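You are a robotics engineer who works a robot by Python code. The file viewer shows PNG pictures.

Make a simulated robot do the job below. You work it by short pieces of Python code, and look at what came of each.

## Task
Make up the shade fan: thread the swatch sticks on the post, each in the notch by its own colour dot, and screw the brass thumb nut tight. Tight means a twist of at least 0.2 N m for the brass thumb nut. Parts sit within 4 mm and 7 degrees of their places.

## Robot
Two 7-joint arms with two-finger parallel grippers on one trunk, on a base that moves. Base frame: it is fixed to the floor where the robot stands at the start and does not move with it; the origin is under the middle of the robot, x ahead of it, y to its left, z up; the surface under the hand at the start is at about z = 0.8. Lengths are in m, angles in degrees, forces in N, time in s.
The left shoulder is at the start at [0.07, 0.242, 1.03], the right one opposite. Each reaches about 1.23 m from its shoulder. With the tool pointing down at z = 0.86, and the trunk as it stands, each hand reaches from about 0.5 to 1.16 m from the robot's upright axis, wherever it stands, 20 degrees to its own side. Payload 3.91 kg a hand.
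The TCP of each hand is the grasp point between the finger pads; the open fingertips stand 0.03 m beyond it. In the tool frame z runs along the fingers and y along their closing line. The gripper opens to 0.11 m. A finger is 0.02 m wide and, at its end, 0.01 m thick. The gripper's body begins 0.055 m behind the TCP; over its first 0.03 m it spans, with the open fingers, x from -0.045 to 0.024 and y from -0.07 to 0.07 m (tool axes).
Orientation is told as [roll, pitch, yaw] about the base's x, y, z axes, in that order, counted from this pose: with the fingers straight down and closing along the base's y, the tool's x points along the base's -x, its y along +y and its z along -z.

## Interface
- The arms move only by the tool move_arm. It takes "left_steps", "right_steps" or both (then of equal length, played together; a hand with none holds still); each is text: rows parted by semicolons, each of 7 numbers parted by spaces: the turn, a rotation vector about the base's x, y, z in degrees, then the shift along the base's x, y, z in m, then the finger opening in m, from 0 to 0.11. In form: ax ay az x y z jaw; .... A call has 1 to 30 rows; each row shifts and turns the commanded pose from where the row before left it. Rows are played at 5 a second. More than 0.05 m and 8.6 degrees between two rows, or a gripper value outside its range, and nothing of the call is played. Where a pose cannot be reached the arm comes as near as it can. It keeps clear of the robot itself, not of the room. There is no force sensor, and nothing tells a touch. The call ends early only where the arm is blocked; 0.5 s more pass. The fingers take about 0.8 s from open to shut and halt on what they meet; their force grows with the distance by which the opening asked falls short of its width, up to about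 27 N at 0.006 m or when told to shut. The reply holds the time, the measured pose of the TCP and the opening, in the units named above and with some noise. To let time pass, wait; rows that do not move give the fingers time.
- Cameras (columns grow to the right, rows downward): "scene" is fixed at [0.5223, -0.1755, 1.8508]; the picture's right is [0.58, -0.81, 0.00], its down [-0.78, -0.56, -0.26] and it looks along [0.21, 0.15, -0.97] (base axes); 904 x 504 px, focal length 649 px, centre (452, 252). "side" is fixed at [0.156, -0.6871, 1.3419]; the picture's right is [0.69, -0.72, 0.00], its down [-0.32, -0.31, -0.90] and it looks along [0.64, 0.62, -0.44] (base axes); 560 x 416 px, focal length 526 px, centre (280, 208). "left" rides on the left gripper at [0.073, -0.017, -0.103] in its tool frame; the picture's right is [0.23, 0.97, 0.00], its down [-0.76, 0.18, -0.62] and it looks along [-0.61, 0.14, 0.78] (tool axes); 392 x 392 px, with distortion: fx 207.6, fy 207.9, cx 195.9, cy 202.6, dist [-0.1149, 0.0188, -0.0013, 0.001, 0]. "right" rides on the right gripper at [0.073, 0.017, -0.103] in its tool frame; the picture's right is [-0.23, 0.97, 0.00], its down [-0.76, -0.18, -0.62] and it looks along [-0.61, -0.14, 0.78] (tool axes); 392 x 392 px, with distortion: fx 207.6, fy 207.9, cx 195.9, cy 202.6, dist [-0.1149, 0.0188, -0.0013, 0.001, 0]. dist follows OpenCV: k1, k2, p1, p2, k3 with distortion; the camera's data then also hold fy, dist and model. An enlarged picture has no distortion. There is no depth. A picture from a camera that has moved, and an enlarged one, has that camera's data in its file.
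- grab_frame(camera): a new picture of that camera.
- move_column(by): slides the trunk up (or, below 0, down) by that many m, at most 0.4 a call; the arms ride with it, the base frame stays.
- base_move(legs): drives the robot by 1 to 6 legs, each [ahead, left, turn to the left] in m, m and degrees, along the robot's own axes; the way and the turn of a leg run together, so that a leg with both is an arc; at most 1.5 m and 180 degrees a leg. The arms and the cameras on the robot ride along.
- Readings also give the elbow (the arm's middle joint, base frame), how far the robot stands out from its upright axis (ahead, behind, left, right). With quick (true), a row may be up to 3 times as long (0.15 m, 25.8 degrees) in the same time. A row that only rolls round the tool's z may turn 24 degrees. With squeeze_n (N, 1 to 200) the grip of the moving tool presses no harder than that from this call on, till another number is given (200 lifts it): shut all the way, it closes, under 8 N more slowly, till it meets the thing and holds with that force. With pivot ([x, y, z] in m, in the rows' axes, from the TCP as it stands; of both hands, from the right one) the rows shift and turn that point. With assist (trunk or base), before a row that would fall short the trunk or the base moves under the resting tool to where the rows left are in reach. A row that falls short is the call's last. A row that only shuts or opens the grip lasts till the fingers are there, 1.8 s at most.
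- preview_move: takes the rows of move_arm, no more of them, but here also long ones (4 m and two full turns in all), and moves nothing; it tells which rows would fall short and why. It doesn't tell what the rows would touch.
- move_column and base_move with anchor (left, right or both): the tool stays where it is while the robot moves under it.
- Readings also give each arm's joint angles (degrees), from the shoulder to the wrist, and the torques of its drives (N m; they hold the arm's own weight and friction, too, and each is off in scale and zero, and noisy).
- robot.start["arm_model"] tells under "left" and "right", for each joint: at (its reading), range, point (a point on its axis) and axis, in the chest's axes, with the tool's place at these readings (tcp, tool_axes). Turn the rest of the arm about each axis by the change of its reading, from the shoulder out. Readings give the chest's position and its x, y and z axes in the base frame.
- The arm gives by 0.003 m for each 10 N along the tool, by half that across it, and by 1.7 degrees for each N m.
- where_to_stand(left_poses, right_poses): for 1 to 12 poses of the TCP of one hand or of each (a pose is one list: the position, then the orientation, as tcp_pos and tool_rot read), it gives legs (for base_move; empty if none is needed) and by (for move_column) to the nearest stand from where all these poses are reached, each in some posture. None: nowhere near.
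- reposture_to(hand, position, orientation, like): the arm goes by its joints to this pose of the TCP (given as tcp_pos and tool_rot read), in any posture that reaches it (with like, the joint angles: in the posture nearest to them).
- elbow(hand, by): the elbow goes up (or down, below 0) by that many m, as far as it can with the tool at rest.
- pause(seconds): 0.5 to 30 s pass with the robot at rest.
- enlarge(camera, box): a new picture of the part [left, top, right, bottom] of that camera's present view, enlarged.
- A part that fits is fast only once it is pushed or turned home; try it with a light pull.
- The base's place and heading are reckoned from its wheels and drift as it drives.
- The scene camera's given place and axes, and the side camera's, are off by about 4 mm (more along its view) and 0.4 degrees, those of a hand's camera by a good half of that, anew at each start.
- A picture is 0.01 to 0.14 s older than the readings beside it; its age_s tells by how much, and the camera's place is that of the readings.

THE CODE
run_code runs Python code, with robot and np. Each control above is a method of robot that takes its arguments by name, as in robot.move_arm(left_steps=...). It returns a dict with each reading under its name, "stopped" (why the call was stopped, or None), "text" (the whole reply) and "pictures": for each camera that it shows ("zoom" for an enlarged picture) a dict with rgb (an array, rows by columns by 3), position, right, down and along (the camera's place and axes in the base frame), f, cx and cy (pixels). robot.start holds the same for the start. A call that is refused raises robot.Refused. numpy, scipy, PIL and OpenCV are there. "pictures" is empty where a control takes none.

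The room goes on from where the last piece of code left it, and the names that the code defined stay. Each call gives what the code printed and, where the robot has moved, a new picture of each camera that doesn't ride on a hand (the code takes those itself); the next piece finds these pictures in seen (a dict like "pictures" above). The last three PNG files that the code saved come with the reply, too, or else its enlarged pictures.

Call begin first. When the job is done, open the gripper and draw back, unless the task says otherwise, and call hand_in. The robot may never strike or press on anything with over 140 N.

Request:
begin()

```text
The code runs in /workdir/runs/start0.
t: 0.0
left_tcp_pos: [0.8748, 0.1806, 1.0643]
left_tool_rot: [0.1, 0.0, 0.0]
left_opening: 0.11
left_joint angles: [93.3, 33.6, -69.3, 83.2, -90.3, 112.4, -130.0]
left_joint torques: [52.59, 0.27, 15.97, -0.23, 0.18, 0.31, -0.3]
left_elbow: [0.541, 0.5138, 1.0699]
right_tcp_pos: [0.7805, -0.4549, 1.1545]
right_tool_rot: [0.0, 0.2, 0.0]
right_opening: 0.1101
right_joint angles: [106.9, 57.1, -78.4, 88.7, -80.9, 115.5, -145.5]
right_joint torques: [38.61, -6.91, 21.45, -0.63, -0.1, 0.51, 0.03]
right_elbow: [0.3789, -0.6802, 1.1295]
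trunk travel left (down, up): [-0.475, 0.465]
robot x, y, heading: [-0.004, -0.0034, -0.1]
stands out: [0.94, 0.27, 0.607, 0.766]
chest position: [0.0106, -0.0014, 1.029]
chest axes: [[0.9999, 0.0, -0.0104], [0.0, 1.0, 0.0017], [0.0104, -0.0017, 0.9999]]
at 0 s; pictures: scene, side
```

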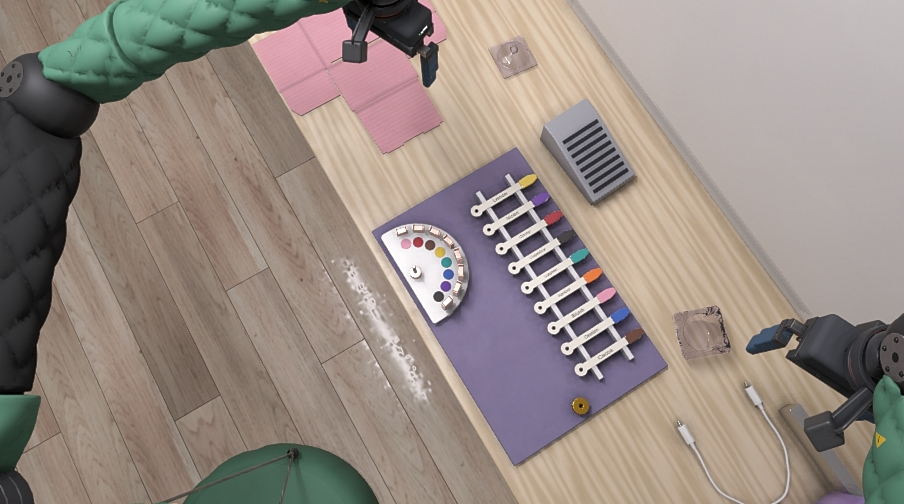

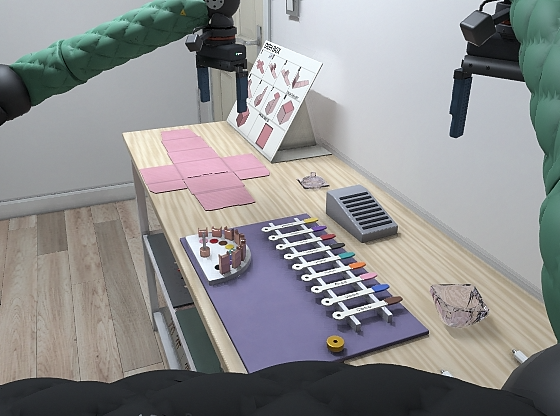

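```python
import json
print(robot.start.keys())
print(robot.start['arm_model'])
from PIL import Image
def save(p,name):
    Image.fromarray(np.asarray(p['rgb']).astype(np.uint8)).save(name)
r=robot.enlarge(camera='scene',box=[365,205,495,335]); save(r['pictures']['zoom'],'a.png'); print({k:v for k,v in r['pictures']['zoom'].items() if k!='rgb'}, r['pictures']['zoom']['rgb'].shape)
Z1=r['pictures']['zoom']
r=robot.enlarge(camera='scene',box=[440,160,680,400]); save(r['pictures']['zoom'],'b.png');Z2=r['pictures']['zoom']
r=robot.enlarge(camera='side',box=[175,205,275,305]); save(r['pictures']['zoom'],'c.png');Z3=r['pictures']['zoom']
print(r['text'])
```

```text
dict_keys(['stopped', 'text', 't', 'left_tcp_pos', 'left_tool_rot', 'left_opening', 'left_joint angles', 'left_joint torques', 'left_elbow', 'right_tcp_pos', 'right_tool_rot', 'right_opening', 'right_joint angles', 'right_joint torques', 'right_elbow', 'trunk travel left (down, up)', 'robot x, y, heading', 'stands out', 'chest position', 'chest axes', 'pictures', 'arm_model'])
{'left': {'at': [93.32, 33.56, -69.26, 83.2, -90.3, 112.37, -129.99], 'range': [[-66.0, 170.0], [-23.0, 147.0], [-147.0, 147.0], [2.0, 144.0], [-164.0, 164.0], [-115.0, 115.0], [-172.0, 172.0]], 'point': [[0.0592, 0.1577, 0.0011], [0.0592, 0.2443, 0.001], [0.1941, 0.334, 0.01], [0.5271, 0.5144, 0.0457], [0.6493, 0.4251, 0.109], [0.8484, 0.1849, 0.2427], [0.8495, 0.1848, 0.1877]], 'axis': [[0.0, -1.0, 0.0017], [-0.0683, 0.0017, 0.9977], [-0.8314, -0.5529, -0.056], [0.2592, -0.2967, -0.9191], [-0.5866, 0.7077, -0.3938], [0.766, 0.6427, 0.0142], [-0.0201, 0.0019, 0.9998]], 'slides': [False, False, False, False, False, False, False], 'tcp': [0.8522, 0.1845, 0.0527], 'tool_axes': [[-0.9998, -0.0002, -0.0201], [-0.0001, 1.0, -0.0019], [0.0201, -0.0019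, -0.9998]]}, 'right': {'at': [106.95, 57.14, -78.36, 88.71, -80.93, 115.46, -145.47], 'range': [[-66.0, 170.0], [-23.0, 147.0], [-147.0, 147.0], [2.0, 144.0], [-164.0, 164.0], [-115.0, 115.0], [-172.0, 172.0]], 'point': [[0.0592, -0.1541, 0.0016], [0.0592, -0.2407, 0.0018], [0.1432, -0.377, 0.0286], [0.3659, -0.6751, 0.1074], [0.5019, -0.6247, 0.1839], [0.7514, -0.4505, 0.3343], [0.7525, -0.4507, 0.2793]], 'axis': [[0.0, -1.0, 0.0017], [0.3015, -0.0017, -0.9535], [0.5174, -0.8397, 0.165], [-0.4568, -0.1079, 0.883], [0.7351, 0.5131, 0.4431], [-0.5667, 0.8238, -0.0139], [0.02, -0.0031, -0.9998]], 'slides': [False, False, False, False, False, False, False], 'tcp': [0.7552, -0.4511, 0.1443], 'tool_axes': [[-0.9998, 0.0001, -0.02], [0.0001, 1.0, -0.0031], [0.02, -0.0031, -0.9998]]}}
{'position': array([ 0.5223, -0.1755,  1.8508]), 'right': array([ 0.5846, -0.8113,  0.    ]), 'down': array([-0.7841, -0.565 , -0.2566]), 'along': array([ 0.2082,  0.15  , -0.9665]), 'f': 2517.6, 'cx': 537.3, 'cy': 182.2, 'age_s': 0.018} (504, 904, 3)
4.16 times; it has an f, cx and cy of its own
at 0 s; pictures: a.png, b.png, c.png
```

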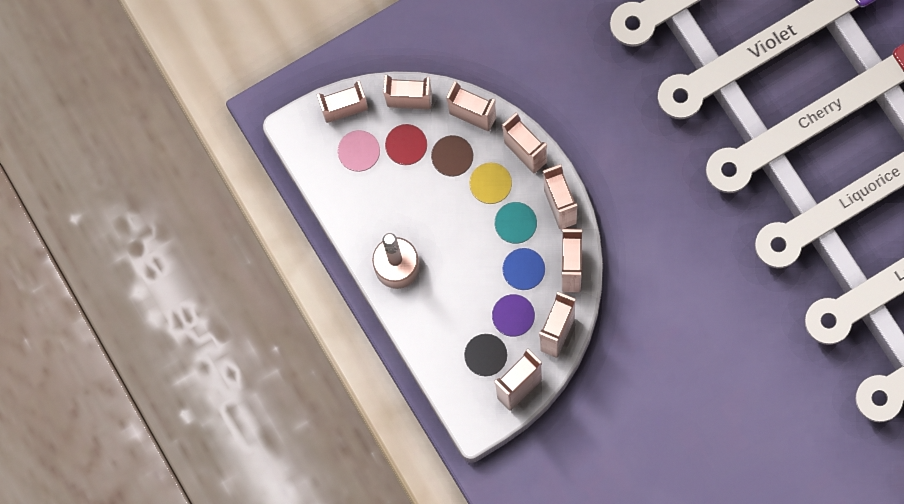

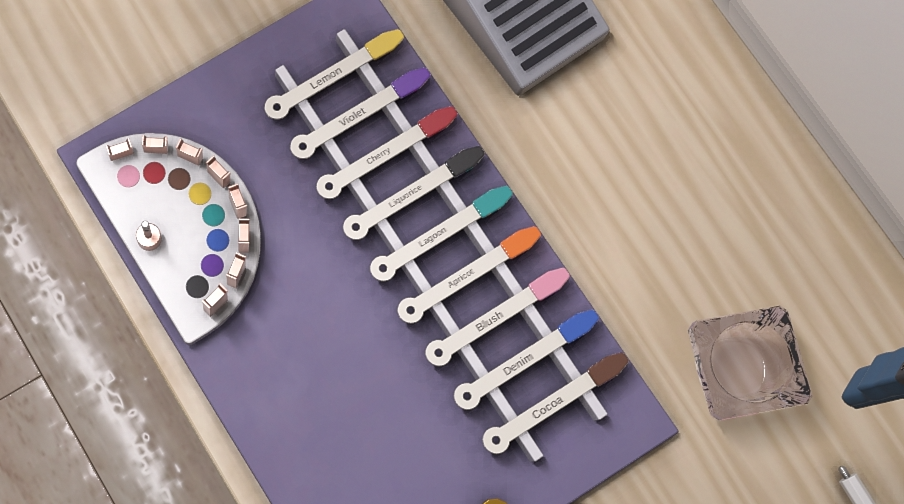

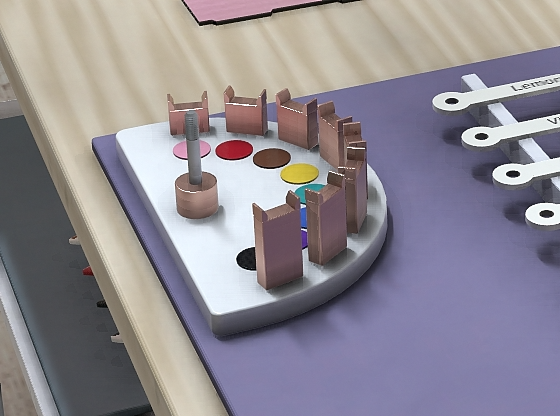

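```python
r=robot.enlarge(camera='side',box=[185,215,255,275]); save(r['pictures']['zoom'],'a.png');Z4=r['pictures']['zoom'];print(r['text'])
r=robot.enlarge(camera='side',box=[300,285,410,365]); save(r['pictures']['zoom'],'b.png');Z5=r['pictures']['zoom'];print(r['text'])
r=robot.enlarge(camera='scene',box=[540,335,660,420]); save(r['pictures']['zoom'],'c.png');Z6=r['pictures']['zoom'];print(r['text'])
for z in (Z3,Z4,Z5,Z6): print({k:v for k,v in z.items() if k!='rgb'})
```

```text
6.93 times; it has an f, cx and cy of its own
5.09 times; it has an f, cx and cy of its own
5.93 times; it has an f, cx and cy of its own
{'position': array([ 0.156 , -0.6871,  1.3419]), 'right': array([ 0.6945, -0.7195,  0.    ]), 'down': array([-0.3191, -0.308 , -0.8963]), 'along': array([ 0.6448,  0.6225, -0.4435]), 'f': 2186.1, 'cx': 508.8, 'cy': 12.5, 'age_s': 0.016}
{'position': array([ 0.156 , -0.6871,  1.3419]), 'right': array([ 0.6945, -0.7195,  0.    ]), 'down': array([-0.3191, -0.308 , -0.8963]), 'along': array([ 0.6448,  0.6225, -0.4435]), 'f': 3643.5, 'cx': 696.0, 'cy': -48.5, 'age_s': 0.016}
{'position': array([ 0.156 , -0.6871,  1.3419]), 'right': array([ 0.6945, -0.7195,  0.    ]), 'down': array([-0.3191, -0.308 , -0.8963]), 'along': array([ 0.6448,  0.6225, -0.4435]), 'f': 2675.3, 'cx': -101.8, 'cy': -387.6, 'age_s': 0.016}
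{'position': array([ 0.5223, -0.1755,  1.8508]), 'right': array([ 0.5846, -0.8113,  0.    ]), 'down': array([-0.7841, -0.565 , -0.2566]), 'along': array([ 0.2082,  0.15  , -0.9665]), 'f': 3850.4, 'cx': -425.6, 'cy': -492.1, 'age_s': 0.018}
at 0 s; pictures: a.png, b.png, c.png
```

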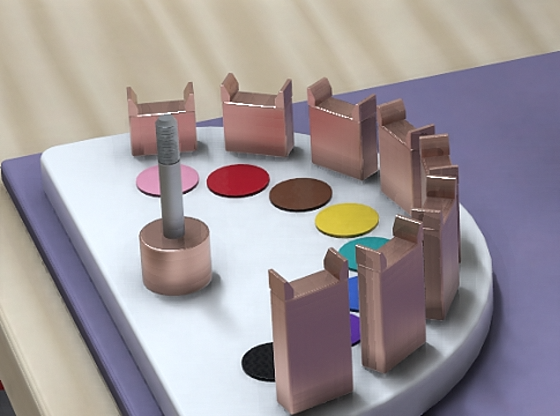

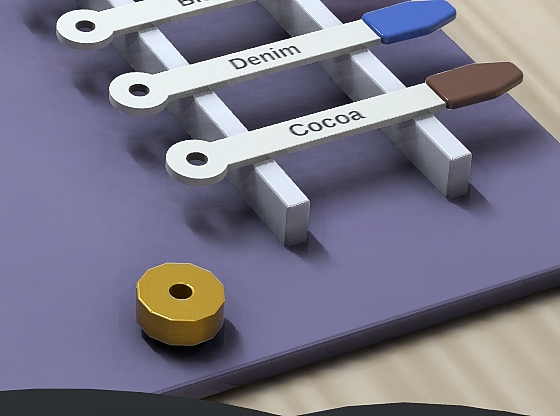

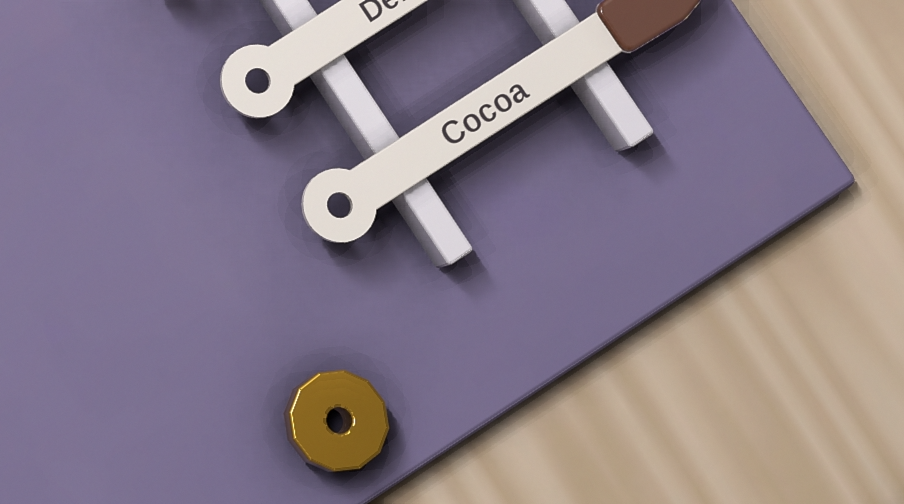

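```python
np.set_printoptions(precision=4,suppress=True,linewidth=150)
import cv2
def ray(p,u,v):
    if 'dist' in p and p['dist'] is not None and np.any(np.array(p['dist'])!=0):
        K=np.array([[p['f'],0,p['cx']],[0,p.get('fy',p['f']),p['cy']],[0,0,1.]])
        x,y=cv2.undistortPointsIter(np.array([[[u,v]]],float),K,np.array(p['dist'],float),None,None,(3,100,1e-10))[0,0]
    else:
        x,y=(u-p['cx'])/p['f'],(v-p['cy'])/p.get('fy',p['f'])
    d=np.array(p['along'])+x*np.array(p['right'])+y*np.array(p['down'])
    return np.array(p['position'],float),d/np.linalg.norm(d)
def onz(p,u,v,z):
    o,d=ray(p,u,v); return o+d*(z-o[2])/d[2]
def tri(*obs):
    A=np.zeros((3,3));b=np.zeros(3);R=[ray(*o) for o in obs]
    for o,d in R:
        M=np.eye(3)-np.outer(d,d);A+=M;b+=M@o
    X=np.linalg.solve(A,b)
    return X,[float(np.round(1000*np.linalg.norm(np.cross(X-o,d)),2)) for o,d in R]
def proj(p,X):
    v=np.array(X,float)-np.array(p['position']);c=np.array([v@p['right'],v@p['down'],v@p['along']])
    x,y=c[0]/c[2],c[1]/c[2]
    if 'dist' in p and p['dist'] is not None:
        k1,k2,p1,p2,k3=p['dist'];r2=x*x+y*y;k=1+k1*r2+k2*r2*r2+k3*r2**3
        x,y=x*k+2*p1*x*y+p2*(r2+2*x*x),y*k+p1*(r2+2*y*y)+2*p2*x*y
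    return np.array([p['cx']+p['f']*x,p['cy']+p.get('fy',p['f'])*y])
print('nut top',tri((Z6,339,420),(Z5,181,291)))
print('cocoa hole',tri((Z6,339,205),(Z5,197,158)))
print('denim hole',tri((Z6,257,80),(Z5,139,90)))
print('post top',tri((Z1,389.5,239),(Z4,166,118)))
print('collar top',tri((Z1,395,260),(Z4,174,236)))
print('pink dot',tri((Z1,358.5,150.5),(Z4,168,181)))
print('red dot',tri((Z1,406,144.5),(Z4,238,180)))
print('brown dot',tri((Z1,452,155.5),(Z4,301,194)))
print('yellow dot',tri((Z1,491,183),(Z4,347,220)))
print('lemon hole',tri((Z1,632,23),(Z3,451.5,101)))
print('violet hole',tri((Z1,680,95.5),(Z3,481,136.5)))
print('mat corner',tri((Z1,227,103),(Z3,92,138)))
print('rail end',tri((Z6,456,257),(Z5,298,206)))
print('rail end2',tri((Z6,637,139),(Z5,459,157)))
```

```text
nut top (array([ 0.6602, -0.3199,  0.8137]), [2.74, 2.74])
cocoa hole (array([ 0.706 , -0.2891,  0.8201]), [2.54, 2.54])
denim hole (array([ 0.7209, -0.2535,  0.8199]), [2.54, 2.54])
post top (array([0.6787, 0.0133, 0.8652]), [2.36, 2.36])
collar top (array([0.6786, 0.0132, 0.8283]), [2.54, 2.54])
pink dot (array([0.7101, 0.0568, 0.8152]), [2.43, 2.43])
red dot (array([0.724 , 0.0418, 0.8158]), [2.49, 2.49])
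brown dot (array([0.7317, 0.023 , 0.8155]), [2.42, 2.42])
yellow dot (array([0.7315, 0.0025, 0.8154]), [2.59, 2.59])
lemon hole (array([ 0.8236, -0.006 ,  0.8215]), [2.18, 2.18])
violet hole (array([ 0.809 , -0.0413,  0.8212]), [2.33, 2.33])
mat corner (array([0.6958, 0.1187, 0.8033]), [2.72, 2.72])
rail end (array([ 0.7137, -0.3222,  0.8153]), [2.3, 2.3])
rail end2 (array([ 0.768 , -0.3446,  0.8157]), [2.34, 2.34])
at 0 s; pictures: none, as the robot has not moved
```

```python
from scipy.spatial.transform import Rotation as Rot
R0=np.diag([-1.,1,-1])
def Rm(rpy): return Rot.from_euler('xyz',rpy,degrees=True).as_matrix()@R0
def rpy(R): return Rot.from_matrix(R@R0.T).as_euler('xyz',degrees=True)
r=robot.grab_frame(camera='right'); print(r['text']); print(r.keys()); print({k:v for k,v in r['pictures']['right'].items() if k!='rgb'})
save(r['pictures']['right'],'a.png')
r=robot.grab_frame(camera='left'); save(r['pictures']['left'],'b.png')
def rowtxt(rows): return '; '.join(' '.join('%.6f'%x for x in row) for row in rows)
p0=np.array(robot.start['right_tcp_pos'])
for tgt,yaw in (((0.71,0.05,0.9),54),((0.67,-0.04,0.9),-100),((0.87,-0.02,0.86),-22),((0.66,-0.32,0.86),-22)):
    d=np.array(tgt)-p0
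    print(tgt,yaw,robot.preview_move(right_steps=rowtxt([[0,0,yaw,*d,0.04]]))['text'])
```

```text
taken
dict_keys(['stopped', 'text', 'taken', 'pictures'])
{'position': array([ 0.7067, -0.4362,  1.2594]), 'right': array([ 0.2282,  0.9736, -0.0011]), 'down': array([ 0.7632, -0.1782,  0.6211]), 'along': array([ 0.6046, -0.1426, -0.7837]), 'f': 207.6, 'cx': 195.9, 'cy': 202.6, 'fy': 207.9, 'dist': array([-0.1149,  0.0188, -0.0013,  0.001 ,  0.    ]), 'model': 'radial', 'age_s': 0.045}
(0.71, 0.05, 0.9) 54 every row is in reach
(0.67, -0.04, 0.9) -100 every row is in reach
(0.87, -0.02, 0.86) -22 every row is in reach
(0.66, -0.32, 0.86) -22 every row is in reach
at 0 s; pictures: scene, side, a.png, b.png
```

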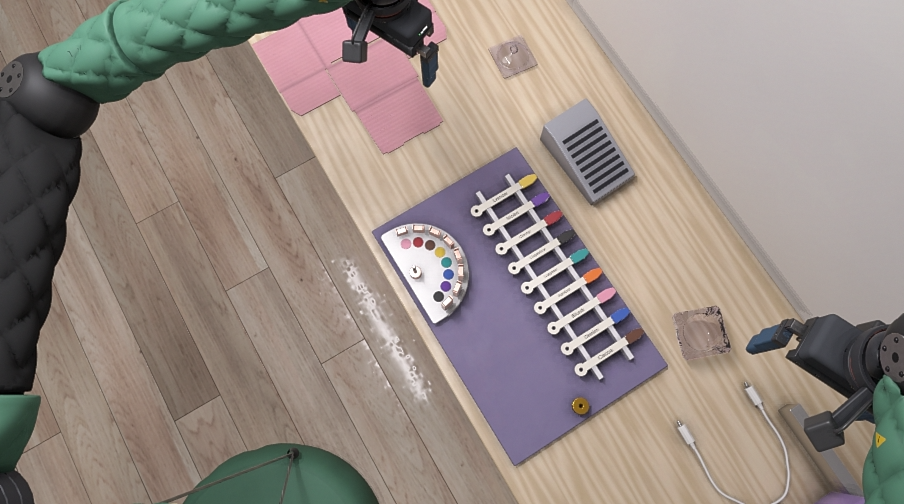

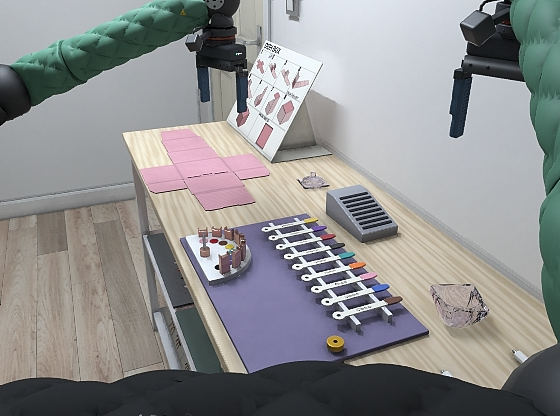

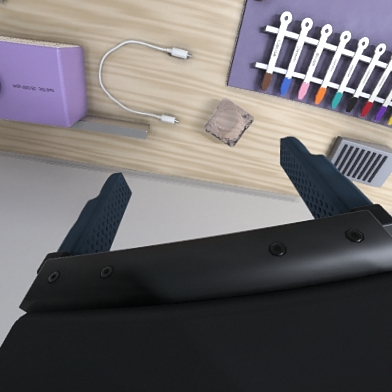

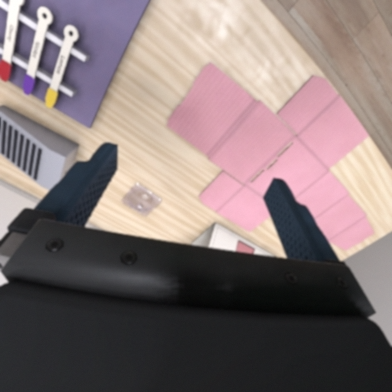

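```python
CMD={'right':[np.array(robot.start['right_tcp_pos'],float),Rm([0,0,0]),0.11],'left':[np.array(robot.start['left_tcp_pos'],float),Rm([0,0,0]),0.11]}
LAST={}
def brief(r,h='right'):
    print('t',r['t'],'stop',r['stopped'],'pos',np.array(r[h+'_tcp_pos']),'rot',r[h+'_tool_rot'],'open',r[h+'_opening'],'q',r[h+'_joint angles'],'| cmd',CMD[h][0],np.round(rpy(CMD[h][1]),2))
def move(pos=None,ang=None,jaw=None,h='right',step=0.03,astep=6,extra=0,R=None,quiet=False,minrows=1,**kw):
    p,Rc,j=CMD[h]
    p1=p.copy() if pos is None else np.array(pos,float)
    R1=R if R is not None else (Rc if ang is None else Rm(ang))
    j1=j if jaw is None else jaw
    rv=Rot.from_matrix(R1@Rc.T).as_rotvec(degrees=True)
    n=int(max(minrows,np.ceil(np.linalg.norm(p1-p)/step),np.ceil(np.linalg.norm(rv)/astep)))
    rows=[[*(rv/n),*((p1-p)/n),j1]]*n+[[0,0,0,0,0,0,j1]]*extra
    while rows:
        ch=rows[:30];rows=rows[30:]
        r=robot.move_arm(**{h+'_steps':rowtxt(ch)},**kw)
        LAST['r']=r
        if r['stopped']:
            print('STOPPED',r['text']); 
            CMD[h]=[np.array(r[h+'_tcp_pos'],float),Rm(r[h+'_tool_rot']),j1]
            raise RuntimeError('stopped')
    CMD[h]=[p1,R1,j1]
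    if not quiet: brief(r,h)
    return r
r=move((0.78,-0.20,1.0),(0,0,-22))
print(r['text'])
for i in range(5):
    r=robot.pause(seconds=0.5); brief(r)
for i in range(4):
    p=robot.grab_frame(camera='right')['pictures']['right'];print(p['position'],p['along'],p['right'])
save(p,'a.png')
```

```text
t 3.2 stop None pos [ 0.777  -0.198   1.0018] rot [-0.3, 0.0, -22.1] open 0.1101 q [107.6, 44.4, -95.0, 101.5, -76.8, 94.6, -101.0] | cmd [ 0.78 -0.2   1.  ] [  0.   0. -22.]
t: 3.2
left_tcp_pos: [0.8747, 0.1809, 1.0646]
left_tool_rot: [0.1, 0.1, 0.0]
left_opening: 0.11
left_joint angles: [93.3, 33.5, -69.3, 83.3, -90.3, 112.4, -129.9]
left_joint torques: [51.18, 0.52, 15.26, -0.25, 0.12, 0.25, -0.28]
left_elbow: [0.5344, 0.5116, 1.0731]
right_tcp_pos: [0.777, -0.198, 1.0018]
right_tool_rot: [-0.3, 0.0, -22.1]
right_opening: 0.1101
right_joint angles: [107.6, 44.4, -95.0, 101.5, -76.8, 94.6, -101.0]
right_joint torques: [41.43, -3.74, 23.05, -3.08, 0.03, 0.33, -0.03]
right_elbow: [0.4632, -0.5924, 1.1537]
right joints allow a turn about the tool's z of: [280.0, -70.0]
trunk travel left (down, up): [-0.475, 0.465]
robot x, y, heading: [-0.004, -0.0034, -0.1]
stands out: [0.94, 0.27, 0.608, 0.68]
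chest position: [0.0117, -0.0004, 1.0311]
chest axes: [[0.9999, 0.0001, -0.0108], [-0.0001, 1.0, 0.0004], [0.0108, -0.0004, 0.9999]]
t 3.8 stop None pos [ 0.7769 -0.198   1.0029] rot [-0.3, 0.0, -22.1] open 0.1101 q [107.5, 44.4, -95.0, 101.4, -76.8, 94.6, -101.0] | cmd [ 0.78 -0.2   1.  ] [  0.   0. -22.]
t 4.3 stop None pos [ 0.7769 -0.198   1.0029] rot [-0.3, 0.0, -22.1] open 0.1101 q [107.6, 44.4, -95.0, 101.4, -76.8, 94.6, -101.0] | cmd [ 0.78 -0.2   1.  ] [  0.   0. -22.]
t 4.8 stop None pos [ 0.7768 -0.198   1.0029] rot [-0.3, 0.0, -22.1] open 0.1101 q [107.5, 44.4, -95.0, 101.4, -76.8, 94.6, -101.0] | cmd [ 0.78 -0.2   1.  ] [  0.   0. -22.]
t 5.3 stop None pos [ 0.7768 -0.198   1.0029] rot [-0.3, 0.0, -22.1] open 0.1101 q [107.5, 44.4, -95.0, 101.4, -76.8, 94.6, -101.0] | cmd [ 0.78 -0.2   1.  ] [  0.   0. -22.]
t 5.8 stop None pos [ 0.7768 -0.198   1.0029] rot [-0.3, 0.0, -22.1] open 0.1101 q [107.5, 44.4, -95.0, 101.4, -76.8, 94.6, -101.0] | cmd [ 0.78 -0.2   1.  ] [  0.   0. -22.]
[ 0.7152 -0.1528  1.1049] [ 0.5085 -0.3604 -0.7819] [ 0.5742  0.8187 -0.004 ]
[ 0.7152 -0.1528  1.1049] [ 0.5085 -0.3604 -0.7819] [ 0.5742  0.8187 -0.004 ]
[ 0.7152 -0.1528  1.1049] [ 0.5085 -0.3604 -0.7819] [ 0.5742  0.8187 -0.004 ]
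[ 0.7152 -0.1528  1.1049] [ 0.5085 -0.3604 -0.7819] [ 0.5742  0.8187 -0.004 ]
at 6 s; pictures: scene, side, a.png
```

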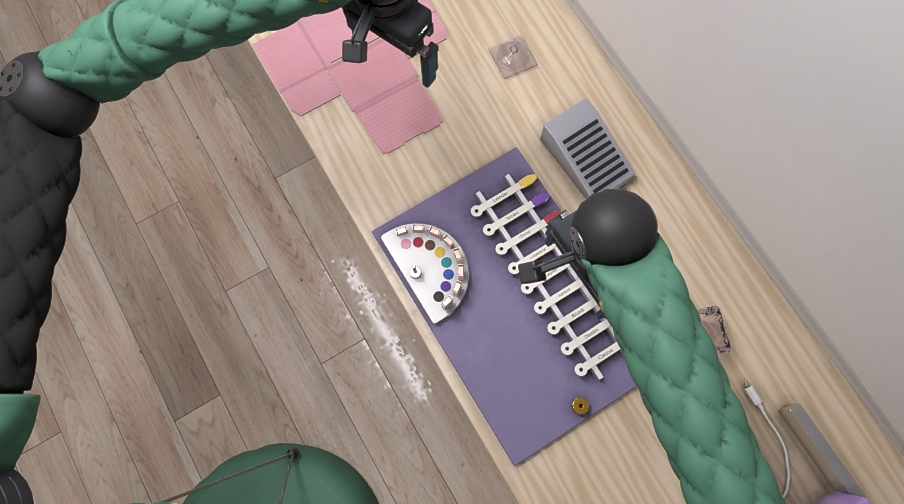

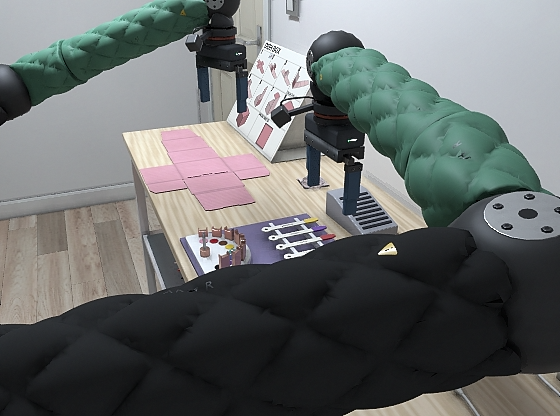

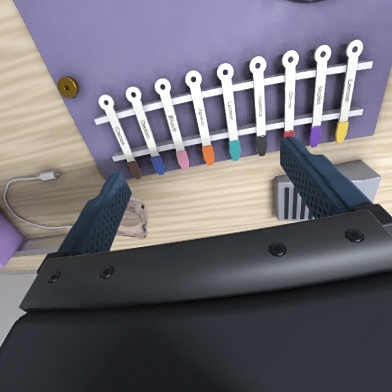

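```python
def state(h='right'):
    r=robot.pause(seconds=0.5);LAST['r']=r
    return np.array(r[h+'_tcp_pos'],float),Rm(r[h+'_tool_rot'])
def grab(cam='right'): return robot.grab_frame(camera=cam)['pictures'][cam]
def zoom(cam,c,half):
    W,H={'scene':(904,504),'side':(560,416)}.get(cam,(392,392))
    u,v=c; u=min(max(u,half),W-half); v=min(max(v,half),H-half)
    box=[int(round(u-half)),int(round(v-half)),int(round(u-half))+int(2*half),int(round(v-half))+int(2*half)]
    return robot.enlarge(camera=cam,box=box)['pictures']['zoom']
def mont(ps,name,cols=3,scale=1):
    ims=[np.asarray(p['rgb'] if isinstance(p,dict) else p).astype(np.uint8) for p in ps]
    if scale!=1: ims=[cv2.resize(i,None,fx=scale,fy=scale,interpolation=cv2.INTER_CUBIC) for i in ims]
    h=max(i.shape[0] for i in ims);w=max(i.shape[1] for i in ims)
    rows=(len(ims)+cols-1)//cols
    M=np.zeros((rows*h,min(cols,len(ims))*w,3),np.uint8)
    for k,i in enumerate(ims): M[k//cols*h:k//cols*h+i.shape[0],k%cols*w:k%cols*w+i.shape[1]]=i
    Image.fromarray(M).save(name)
names=['lemon','violet','cherry','liquorice','lagoon','apricot','blush','denim','cocoa']
H0={n:np.array([0.8236,-0.006,0.8205])+(np.array([0.706,-0.2891,0.8205])-np.array([0.8236,-0.006,0.8205]))*i/8 for i,n in enumerate(names)}
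move((0.80,-0.20,0.91),(0,0,-22));state()
p=grab()
zs=[zoom('right',proj(p,H0[n]),33) for n in names[3:8]]
mont([p]+zs,'a.png')
for z in zs: print({k:v for k,v in z.items() if k!='rgb'})
print([proj(z,H0[n]) for z,n in zip(zs,names[3:8])])
```

```text
t 7.2 stop None pos [ 0.7971 -0.1992  0.9132] rot [-0.4, 0.1, -22.1] open 0.1101 q [102.3, 43.9, -97.7, 100.7, -81.7, 89.2, -101.9] | cmd [ 0.8  -0.2   0.91] [  0.   0. -22.]
{'position': array([ 0.7359, -0.1532,  1.0156]), 'right': array([ 0.5755,  0.8178, -0.0056]), 'down': array([ 0.6414, -0.4471,  0.6236]), 'along': array([ 0.5075, -0.3624, -0.7817]), 'f': 994.6, 'cx': -186.1, 'cy': 903.3, 'age_s': 0.026}
{'position': array([ 0.7359, -0.1532,  1.0156]), 'right': array([ 0.5755,  0.8178, -0.0056]), 'down': array([ 0.6414, -0.4471,  0.6236]), 'along': array([ 0.5075, -0.3624, -0.7817]), 'f': 1059.4, 'cx': 46.9, 'cy': 885.1, 'age_s': 0.026}
{'position': array([ 0.7359, -0.1532,  1.0156]), 'right': array([ 0.5755,  0.8178, -0.0056]), 'down': array([ 0.6414, -0.4471,  0.6236]), 'along': array([ 0.5075, -0.3624, -0.7817]), 'f': 1086.4, 'cx': 297.3, 'cy': 836.3, 'age_s': 0.026}
{'position': array([ 0.7359, -0.1532,  1.0156]), 'right': array([ 0.5755,  0.8178, -0.0056]), 'down': array([ 0.6414, -0.4471,  0.6236]), 'along': array([ 0.5075, -0.3624, -0.7817]), 'f': 1073.5, 'cx': 526.5, 'cy': 772.5, 'age_s': 0.026}
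{'position': array([ 0.7359, -0.1532,  1.0156]), 'right': array([ 0.5755,  0.8178, -0.0056]), 'down': array([ 0.6414, -0.4471,  0.6236]), 'along': array([ 0.5075, -0.3624, -0.7817]), 'f': 1045.9, 'cx': 726.4, 'cy': 706.2, 'age_s': 0.026}
[array([185.8358, 205.7608]), array([190.257 , 207.2666]), array([201.37  , 203.7992]), array([206.2981, 205.6001]), array([207.8163, 207.1216])]
at 8 s; pictures: scene, side, a.png
```

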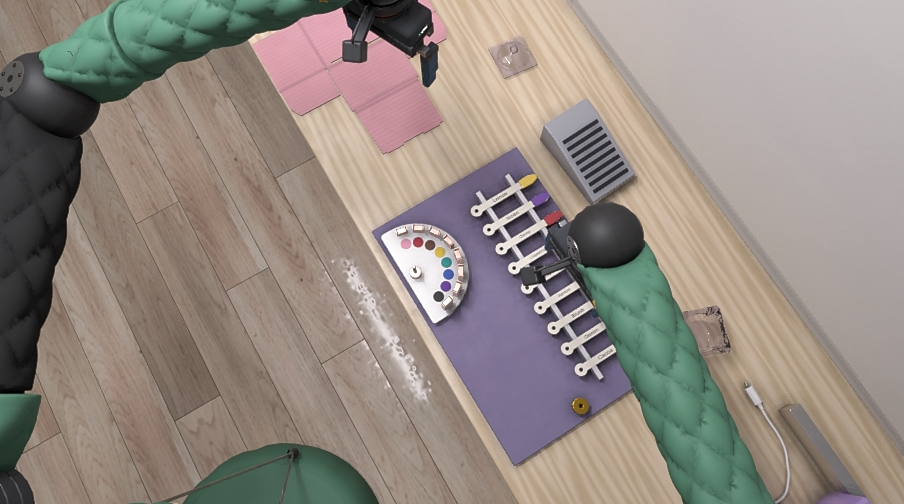

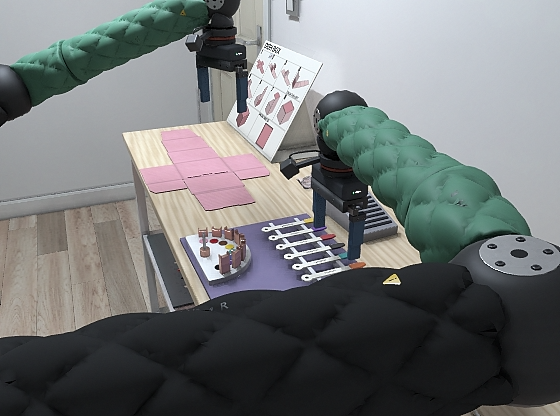

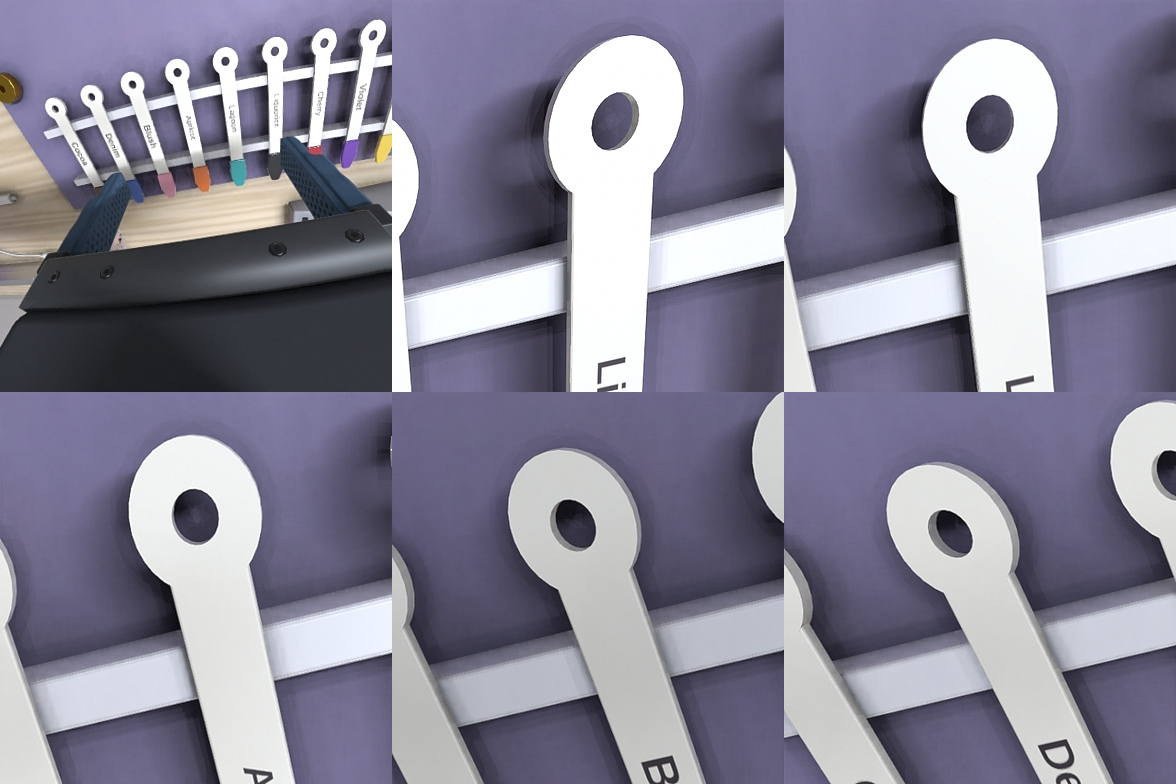

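```python
from scipy import ndimage as ndi
from scipy.optimize import least_squares
def rays(p,uv):
    uv=np.asarray(uv,float)
    d=np.array(p['along'])[None]+((uv[:,0]-p['cx'])/p['f'])[:,None]*np.array(p['right'])[None]+((uv[:,1]-p['cy'])/p['f'])[:,None]*np.array(p['down'])[None]
    return d
def onzs(p,uv,z):
    d=rays(p,uv);o=np.array(p['position']);return o+d*((z-o[2])/d[:,2])[:,None]
def circfit(P):
    P=P[:,:2];m=P.mean(0);Q=P-m
    s=np.linalg.lstsq(np.c_[2*Q,np.ones(len(Q))],(Q**2).sum(1),rcond=None)[0]
    c=s[:2];r=np.sqrt(s[2]+c@c)
    f=least_squares(lambda x:(np.linalg.norm(Q-x[:2],axis=1)-x[2])*1000,[*c,r],loss='soft_l1',f_scale=0.1,x_scale=1e-3)
    return f.x[:2]+m,f.x[2],np.sqrt(np.mean(f.fun**2))
def contour_sub(mask_f,level,cont):
    return cont
def find_hole(z,zz,guess=None,dbg=False):
    """top edge of the hole in a white ring; returns pixel of centre, point, radius, rms"""
    im=np.asarray(z['rgb']).astype(np.float32);g=im.min(2)
    g2=cv2.GaussianBlur(g,(0,0),0.7)
    th,_=cv2.threshold(g2.astype(np.uint8),0,255,cv2.THRESH_OTSU)
    best=None
    if guess is None: guess=(196,196)
    for t in (th,th*1.15,th*0.85,th*1.3):
        lab,n=ndi.label(g2<t)
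        for k,sl in enumerate(ndi.find_objects(lab),1):
            if sl[0].start==0 or sl[1].start==0 or sl[0].stop==g.shape[0] or sl[1].stop==g.shape[1]: continue
            m=lab==k;a=m.sum()
            if a<150: continue
            cy,cx=ndi.center_of_mass(m)
            o,d=ray(z,cx,cy);dist=(zz-o[2])/d[2];cosa=d@z['along']
            area=a*(dist/z['f'])**2*cosa**3/abs(d[2])
            if not(12e-6<area<55e-6): continue
            sc=np.hypot(cx-guess[0],cy-guess[1])
            if best is None or sc<best[0]: best=(sc,cx,cy)
        if best is not None: break
    if best is None: return None
    C=onz(z,best[1],best[2],zz)
    for it in range(3):
        pts=[]
        rr=np.linspace(0.0018,0.0062,89)
        for a in np.linspace(0,2*np.pi,60,endpoint=False):
            X=C[None]+rr[:,None]*np.array([np.cos(a),np.sin(a),0])[None]
            v=X-z['position'];uu=z['cx']+z['f']*(v@z['right'])/(v@z['along']);vv=z['cy']+z['f']*(v@z['down'])/(v@z['along'])
            prof=ndi.map_coordinates(g,[vv,uu],order=1,mode='nearest')
            top=np.median(prof[-15:])
            idx=np.where(prof<top*0.86)[0]
            if len(idx)==0 or idx[-1]>len(rr)-6: continue
            i=idx[-1]
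            gr=np.gradient(ndi.gaussian_filter1d(prof,1.0));lo=max(i-4,0);j=lo+np.argmax(gr[lo:i+4])
            w=np.maximum(gr[max(j-3,0):j+4],0);rj=(w*rr[max(j-3,0):j+4]).sum()/max(w.sum(),1e-9)
            pts.append(C+rj*np.array([np.cos(a),np.sin(a),0]))
        if len(pts)<20: return None
        c,rad,rms=circfit(np.array(pts));C=np.array([*c,zz])
    return proj(z,C),C,rad,rms
for z,n in zip(zs,names[3:8]): print(n,find_hole(z,0.82))
OBS=[]  # (name, normalized x,y, tool pos, tool R, cam dict)
def camonly(z): return {k:v for k,v in z.items() if k!='rgb'}
def obs_holes(which,H,show=False):
    tp,tR=state();p=grab();out=[]
    for n in which:
        u,v=proj(p,H[n])
        vv=H[n]-p['position']
        if vv@p['along']<0.05 or np.hypot(vv@p['right'],vv@p['down'])/(vv@p['along'])>1.4: continue
        if not(22<u<370 and 22<v<205): continue
        z=zoom('right',(u,v),33)
        f=find_hole(z,H[n][2],proj(z,H[n]))
        if f is None or f[3]>0.15 or np.linalg.norm(f[1]-H[n])>0.016: print('  miss',n,None if f is None else f[1:]);continue
        OBS.append((n,f[0],tp,tR,camonly(z)));out.append(z)
        print('  ',n,f[1],round(f[2]*2000,2),round(f[3],3))
    return out
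H1={n:H0[n]+np.array([-0.012,0.003,0]) for n in names}
o=obs_holes(names,H1)
```

```text
liquorice (array([222.7246, 121.2188]), array([ 0.7727, -0.1033,  0.82  ]), np.float64(0.003552889117848199), np.float64(0.018303959016981976))
lagoon (array([205.5059, 124.0426]), array([ 0.757 , -0.1403,  0.82  ]), np.float64(0.003553157771240888), np.float64(0.018413438149818998))
apricot (array([194.8187, 124.9429]), array([ 0.7414, -0.1774,  0.82  ]), np.float64(0.003546110608340101), np.float64(0.034333171523766325))
blush (array([180.5655, 133.3698]), array([ 0.7257, -0.2143,  0.82  ]), np.float64(0.003554044554682989), np.float64(0.01825291548961792))
denim (array([165.898 , 141.6746]), array([ 0.7101, -0.2513,  0.82  ]), np.float64(0.00355406212205053), np.float64(0.017373840514886132))
   violet [ 0.8038 -0.0295  0.8205] 7.1 0.015
   cherry [ 0.7882 -0.0665  0.8205] 7.09 0.015
   liquorice [ 0.7725 -0.1034  0.8205] 7.09 0.017
   lagoon [ 0.7569 -0.1404  0.8205] 7.07 0.014
   apricot [ 0.7413 -0.1773  0.8205] 7.07 0.051
   blush [ 0.7257 -0.2142  0.8205] 7.09 0.018
   denim [ 0.7101 -0.251   0.8205] 7.08 0.017
   cocoa [ 0.6945 -0.2879  0.8205] 7.07 0.021
at 8 s; pictures: scene, side, 042_zoom.png, 043_zoom.png, 044_zoom.png
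```

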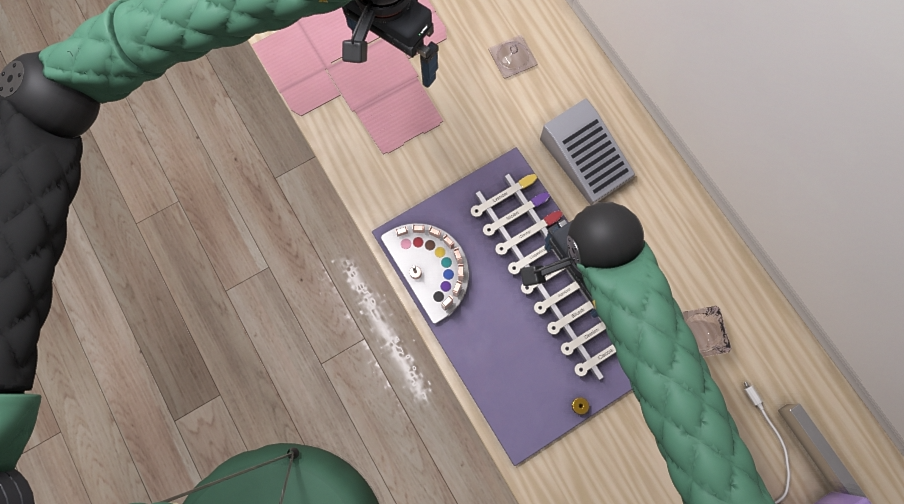

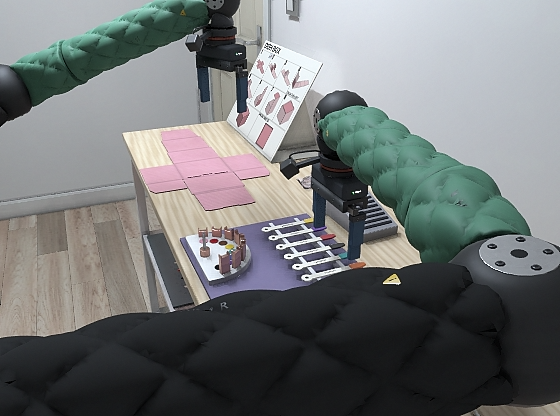

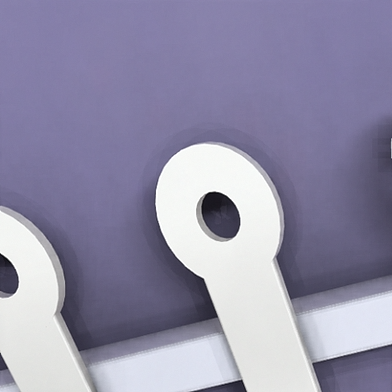

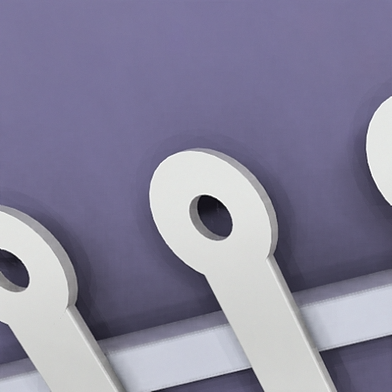

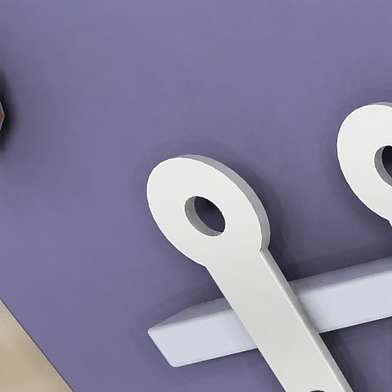

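```python
H1={n:np.array([0.8038,-0.0295,0.8205])+(np.array([0.6945,-0.2879,0.8205])-np.array([0.8038,-0.0295,0.8205]))*(i-1)/7 for i,n in enumerate(names)}
import io,contextlib
def ez(yaw): return np.array([np.cos(np.radians(yaw)),np.sin(np.radians(yaw)),0])
for c,zz,ang in (('apricot',0.97,(0,0,-22)),('lagoon',0.92,(0,0,20)),('liquorice',0.92,(0,0,55)),('cherry',0.92,(0,0,-22)),('liquorice',0.92,(0,0,-60)),('lagoon',0.92,(0,0,-100)),('lagoon',0.93,(0,12,-22)),('lagoon',0.93,(12,0,-22))):
    pos=H1[c]+0.05*ez(ang[2]);pos[2]=zz
    move(pos,ang);state()
    o=obs_holes(names,H1)
mont([grab()],'a.png')
```

```text
t 9.7 stop None pos [ 0.7843 -0.1942  0.973 ] rot [-0.4, 0.0, -22.1] open 0.1101 q [105.9, 43.9, -95.9, 101.2, -78.3, 92.8, -101.0] | cmd [ 0.7877 -0.1959  0.97  ] [  0.   0. -22.]
   lemon [0.8191 0.0055 0.8205] 7.03 0.024
   violet [ 0.8036 -0.0312  0.8205] 7.01 0.024
   cherry [ 0.7881 -0.0678  0.8205] 6.98 0.024
   liquorice [ 0.7726 -0.1043  0.8205] 6.96 0.028
   lagoon [ 0.7571 -0.1409  0.8205] 6.94 0.044
   apricot [ 0.7417 -0.1773  0.8205] 6.97 0.032
   blush [ 0.7263 -0.2138  0.8205] 7.0 0.031
   denim [ 0.7109 -0.2502  0.8205] 6.97 0.03
   cocoa [ 0.6955 -0.2866  0.8205] 6.97 0.038
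t 12.6 stop None pos [ 0.7999 -0.1216  0.9233] rot [0.2, 0.0, 20.2] open 0.1101 q [100.4, 37.4, -94.3, 98.9, -82.1, 90.3, -138.9] | cmd [ 0.8039 -0.1231  0.92  ] [ 0.  0. 20.]
  miss lemon (array([ 0.8012, -0.0341,  0.8205]), np.float64(0.0035699727400672018), np.float64(0.4413037500785714))
  miss violet (array([ 0.8011, -0.034 ,  0.8205]), np.float64(0.0036554257414571044), np.float64(0.5906770423388225))
   cherry [ 0.7857 -0.071   0.8205] 7.05 0.018
   liquorice [ 0.7702 -0.1078  0.8205] 7.06 0.045
   lagoon [ 0.7547 -0.1446  0.8205] 7.05 0.045
   apricot [ 0.7393 -0.1814  0.8205] 7.05 0.017
   blush [ 0.7238 -0.2183  0.8205] 7.06 0.027
t 15.3 stop None pos [ 0.7963 -0.0608  0.923 ] rot [0.1, -0.2, 54.9] open 0.1101 q [99.2, 32.2, -92.6, 97.5, -82.5, 90.8, -169.7] | cmd [ 0.8013 -0.0624  0.92  ] [ 0.  0. 55.]
   lemon [ 0.8144 -0.0012  0.8205] 7.04 0.031
   violet [ 0.7989 -0.038   0.8205] 7.08 0.026
   cherry [ 0.7834 -0.0749  0.8205] 7.08 0.019
   liquorice [ 0.7679 -0.1119  0.8205] 7.06 0.073
   lagoon [ 0.7523 -0.1489  0.8205] 7.09 0.029
t 19.5 stop None pos [ 0.8328 -0.0843  0.922 ] rot [-0.1, 0.2, -22.2] open 0.1101 q [101.8, 32.0, -96.6, 92.6, -80.4, 89.1, -97.9] | cmd [ 0.8345 -0.0851  0.92  ] [  0.   0. -22.]
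   lemon [0.8176 0.0005 0.8205] 7.1 0.014
   violet [ 0.802  -0.0364  0.8205] 7.07 0.027
   cherry [ 0.7863 -0.0734  0.8205] 7.08 0.03
   liquorice [ 0.7708 -0.1104  0.8205] 7.09 0.038
   lagoon [ 0.7552 -0.1473  0.8205] 7.1 0.019
   apricot [ 0.7396 -0.1842  0.8205] 7.08 0.021
   blush [ 0.724  -0.2211  0.8205] 7.06 0.033
t 22.3 stop None pos [ 0.7949 -0.1465  0.9227] rot [0.0, 0.2, -60.0] open 0.1101 q [103.3, 39.6, -98.3, 100.2, -80.3, 88.1, -60.4] | cmd [ 0.7976 -0.1466  0.92  ] [  0.   0. -60.]
   cherry [ 0.7887 -0.0697  0.8205] 7.09 0.019
   liquorice [ 0.7731 -0.1068  0.8205] 7.09 0.05
   lagoon [ 0.7574 -0.1437  0.8205] 7.09 0.02
   apricot [ 0.7419 -0.1806  0.8205] 7.09 0.026
  miss blush (array([ 0.7419, -0.1806,  0.8205]), np.float64(0.0035311303377070034), np.float64(0.0285399646757897))
  miss denim (array([ 0.7459, -0.2693,  0.8205]), np.float64(0.0029216435994132033), np.float64(0.8358457077760987))
t 25.2 stop None pos [ 0.7463 -0.1886  0.922 ] rot [0.0, 0.4, -100.1] open 0.1101 q [106.8, 45.9, -101.4, 107.9, -79.2, 86.7, -19.3] | cmd [ 0.7483 -0.1895  0.92  ] [   0.    0. -100.]
   liquorice [ 0.7765 -0.1085  0.8205] 7.06 0.016
   lagoon [ 0.7609 -0.1455  0.8205] 7.08 0.038
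   apricot [ 0.7453 -0.1822  0.8205] 7.05 0.023
   blush [ 0.7298 -0.219   0.8205] 7.04 0.033
   denim [ 0.7143 -0.2558  0.8205] 7.03 0.026
t 29.4 stop None pos [ 0.7998 -0.1582  0.932 ] rot [-0.1, 12.3, -21.7] open 0.1101 q [100.0, 39.3, -93.6, 93.8, -70.7, 94.8, -103.2] | cmd [ 0.8033 -0.159   0.93  ] [  0.  12. -22.]
   lemon [0.8184 0.004  0.8205] 7.06 0.019
   violet [ 0.8028 -0.0329  0.8205] 7.07 0.021
   cherry [ 0.7873 -0.0697  0.8205] 7.05 0.019
   liquorice [ 0.7717 -0.1065  0.8205] 7.03 0.022
   lagoon [ 0.7562 -0.1432  0.8205] 6.94 0.057
   apricot [ 0.7407 -0.1801  0.8205] 7.05 0.028
   blush [ 0.7251 -0.2168  0.8205] 7.04 0.03
   denim [ 0.7096 -0.2534  0.8205] 7.04 0.031
   cocoa [ 0.6941 -0.2901  0.8205] 7.02 0.03
t 31.4 stop None pos [ 0.8011 -0.1577  0.9336] rot [11.9, -0.1, -22.0] open 0.1101 q [99.0, 44.6, -91.8, 102.3, -81.3, 81.0, -100.3] | cmd [ 0.8033 -0.159   0.93  ] [ 12.   0. -22.]
   lemon [0.8181 0.0058 0.8205] 7.08 0.027
   violet [ 0.8024 -0.0313  0.8205] 7.09 0.018
   cherry [ 0.7868 -0.0683  0.8205] 7.07 0.021
   liquorice [ 0.7712 -0.1053  0.8205] 7.06 0.019
   lagoon [ 0.7555 -0.1422  0.8205] 7.04 0.047
   apricot [ 0.74   -0.1791  0.8205] 7.07 0.019
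   blush [ 0.7244 -0.216   0.8205] 7.07 0.024
   denim [ 0.7088 -0.2528  0.8205] 7.07 0.02
at 32 s; pictures: scene, side, a.png
```

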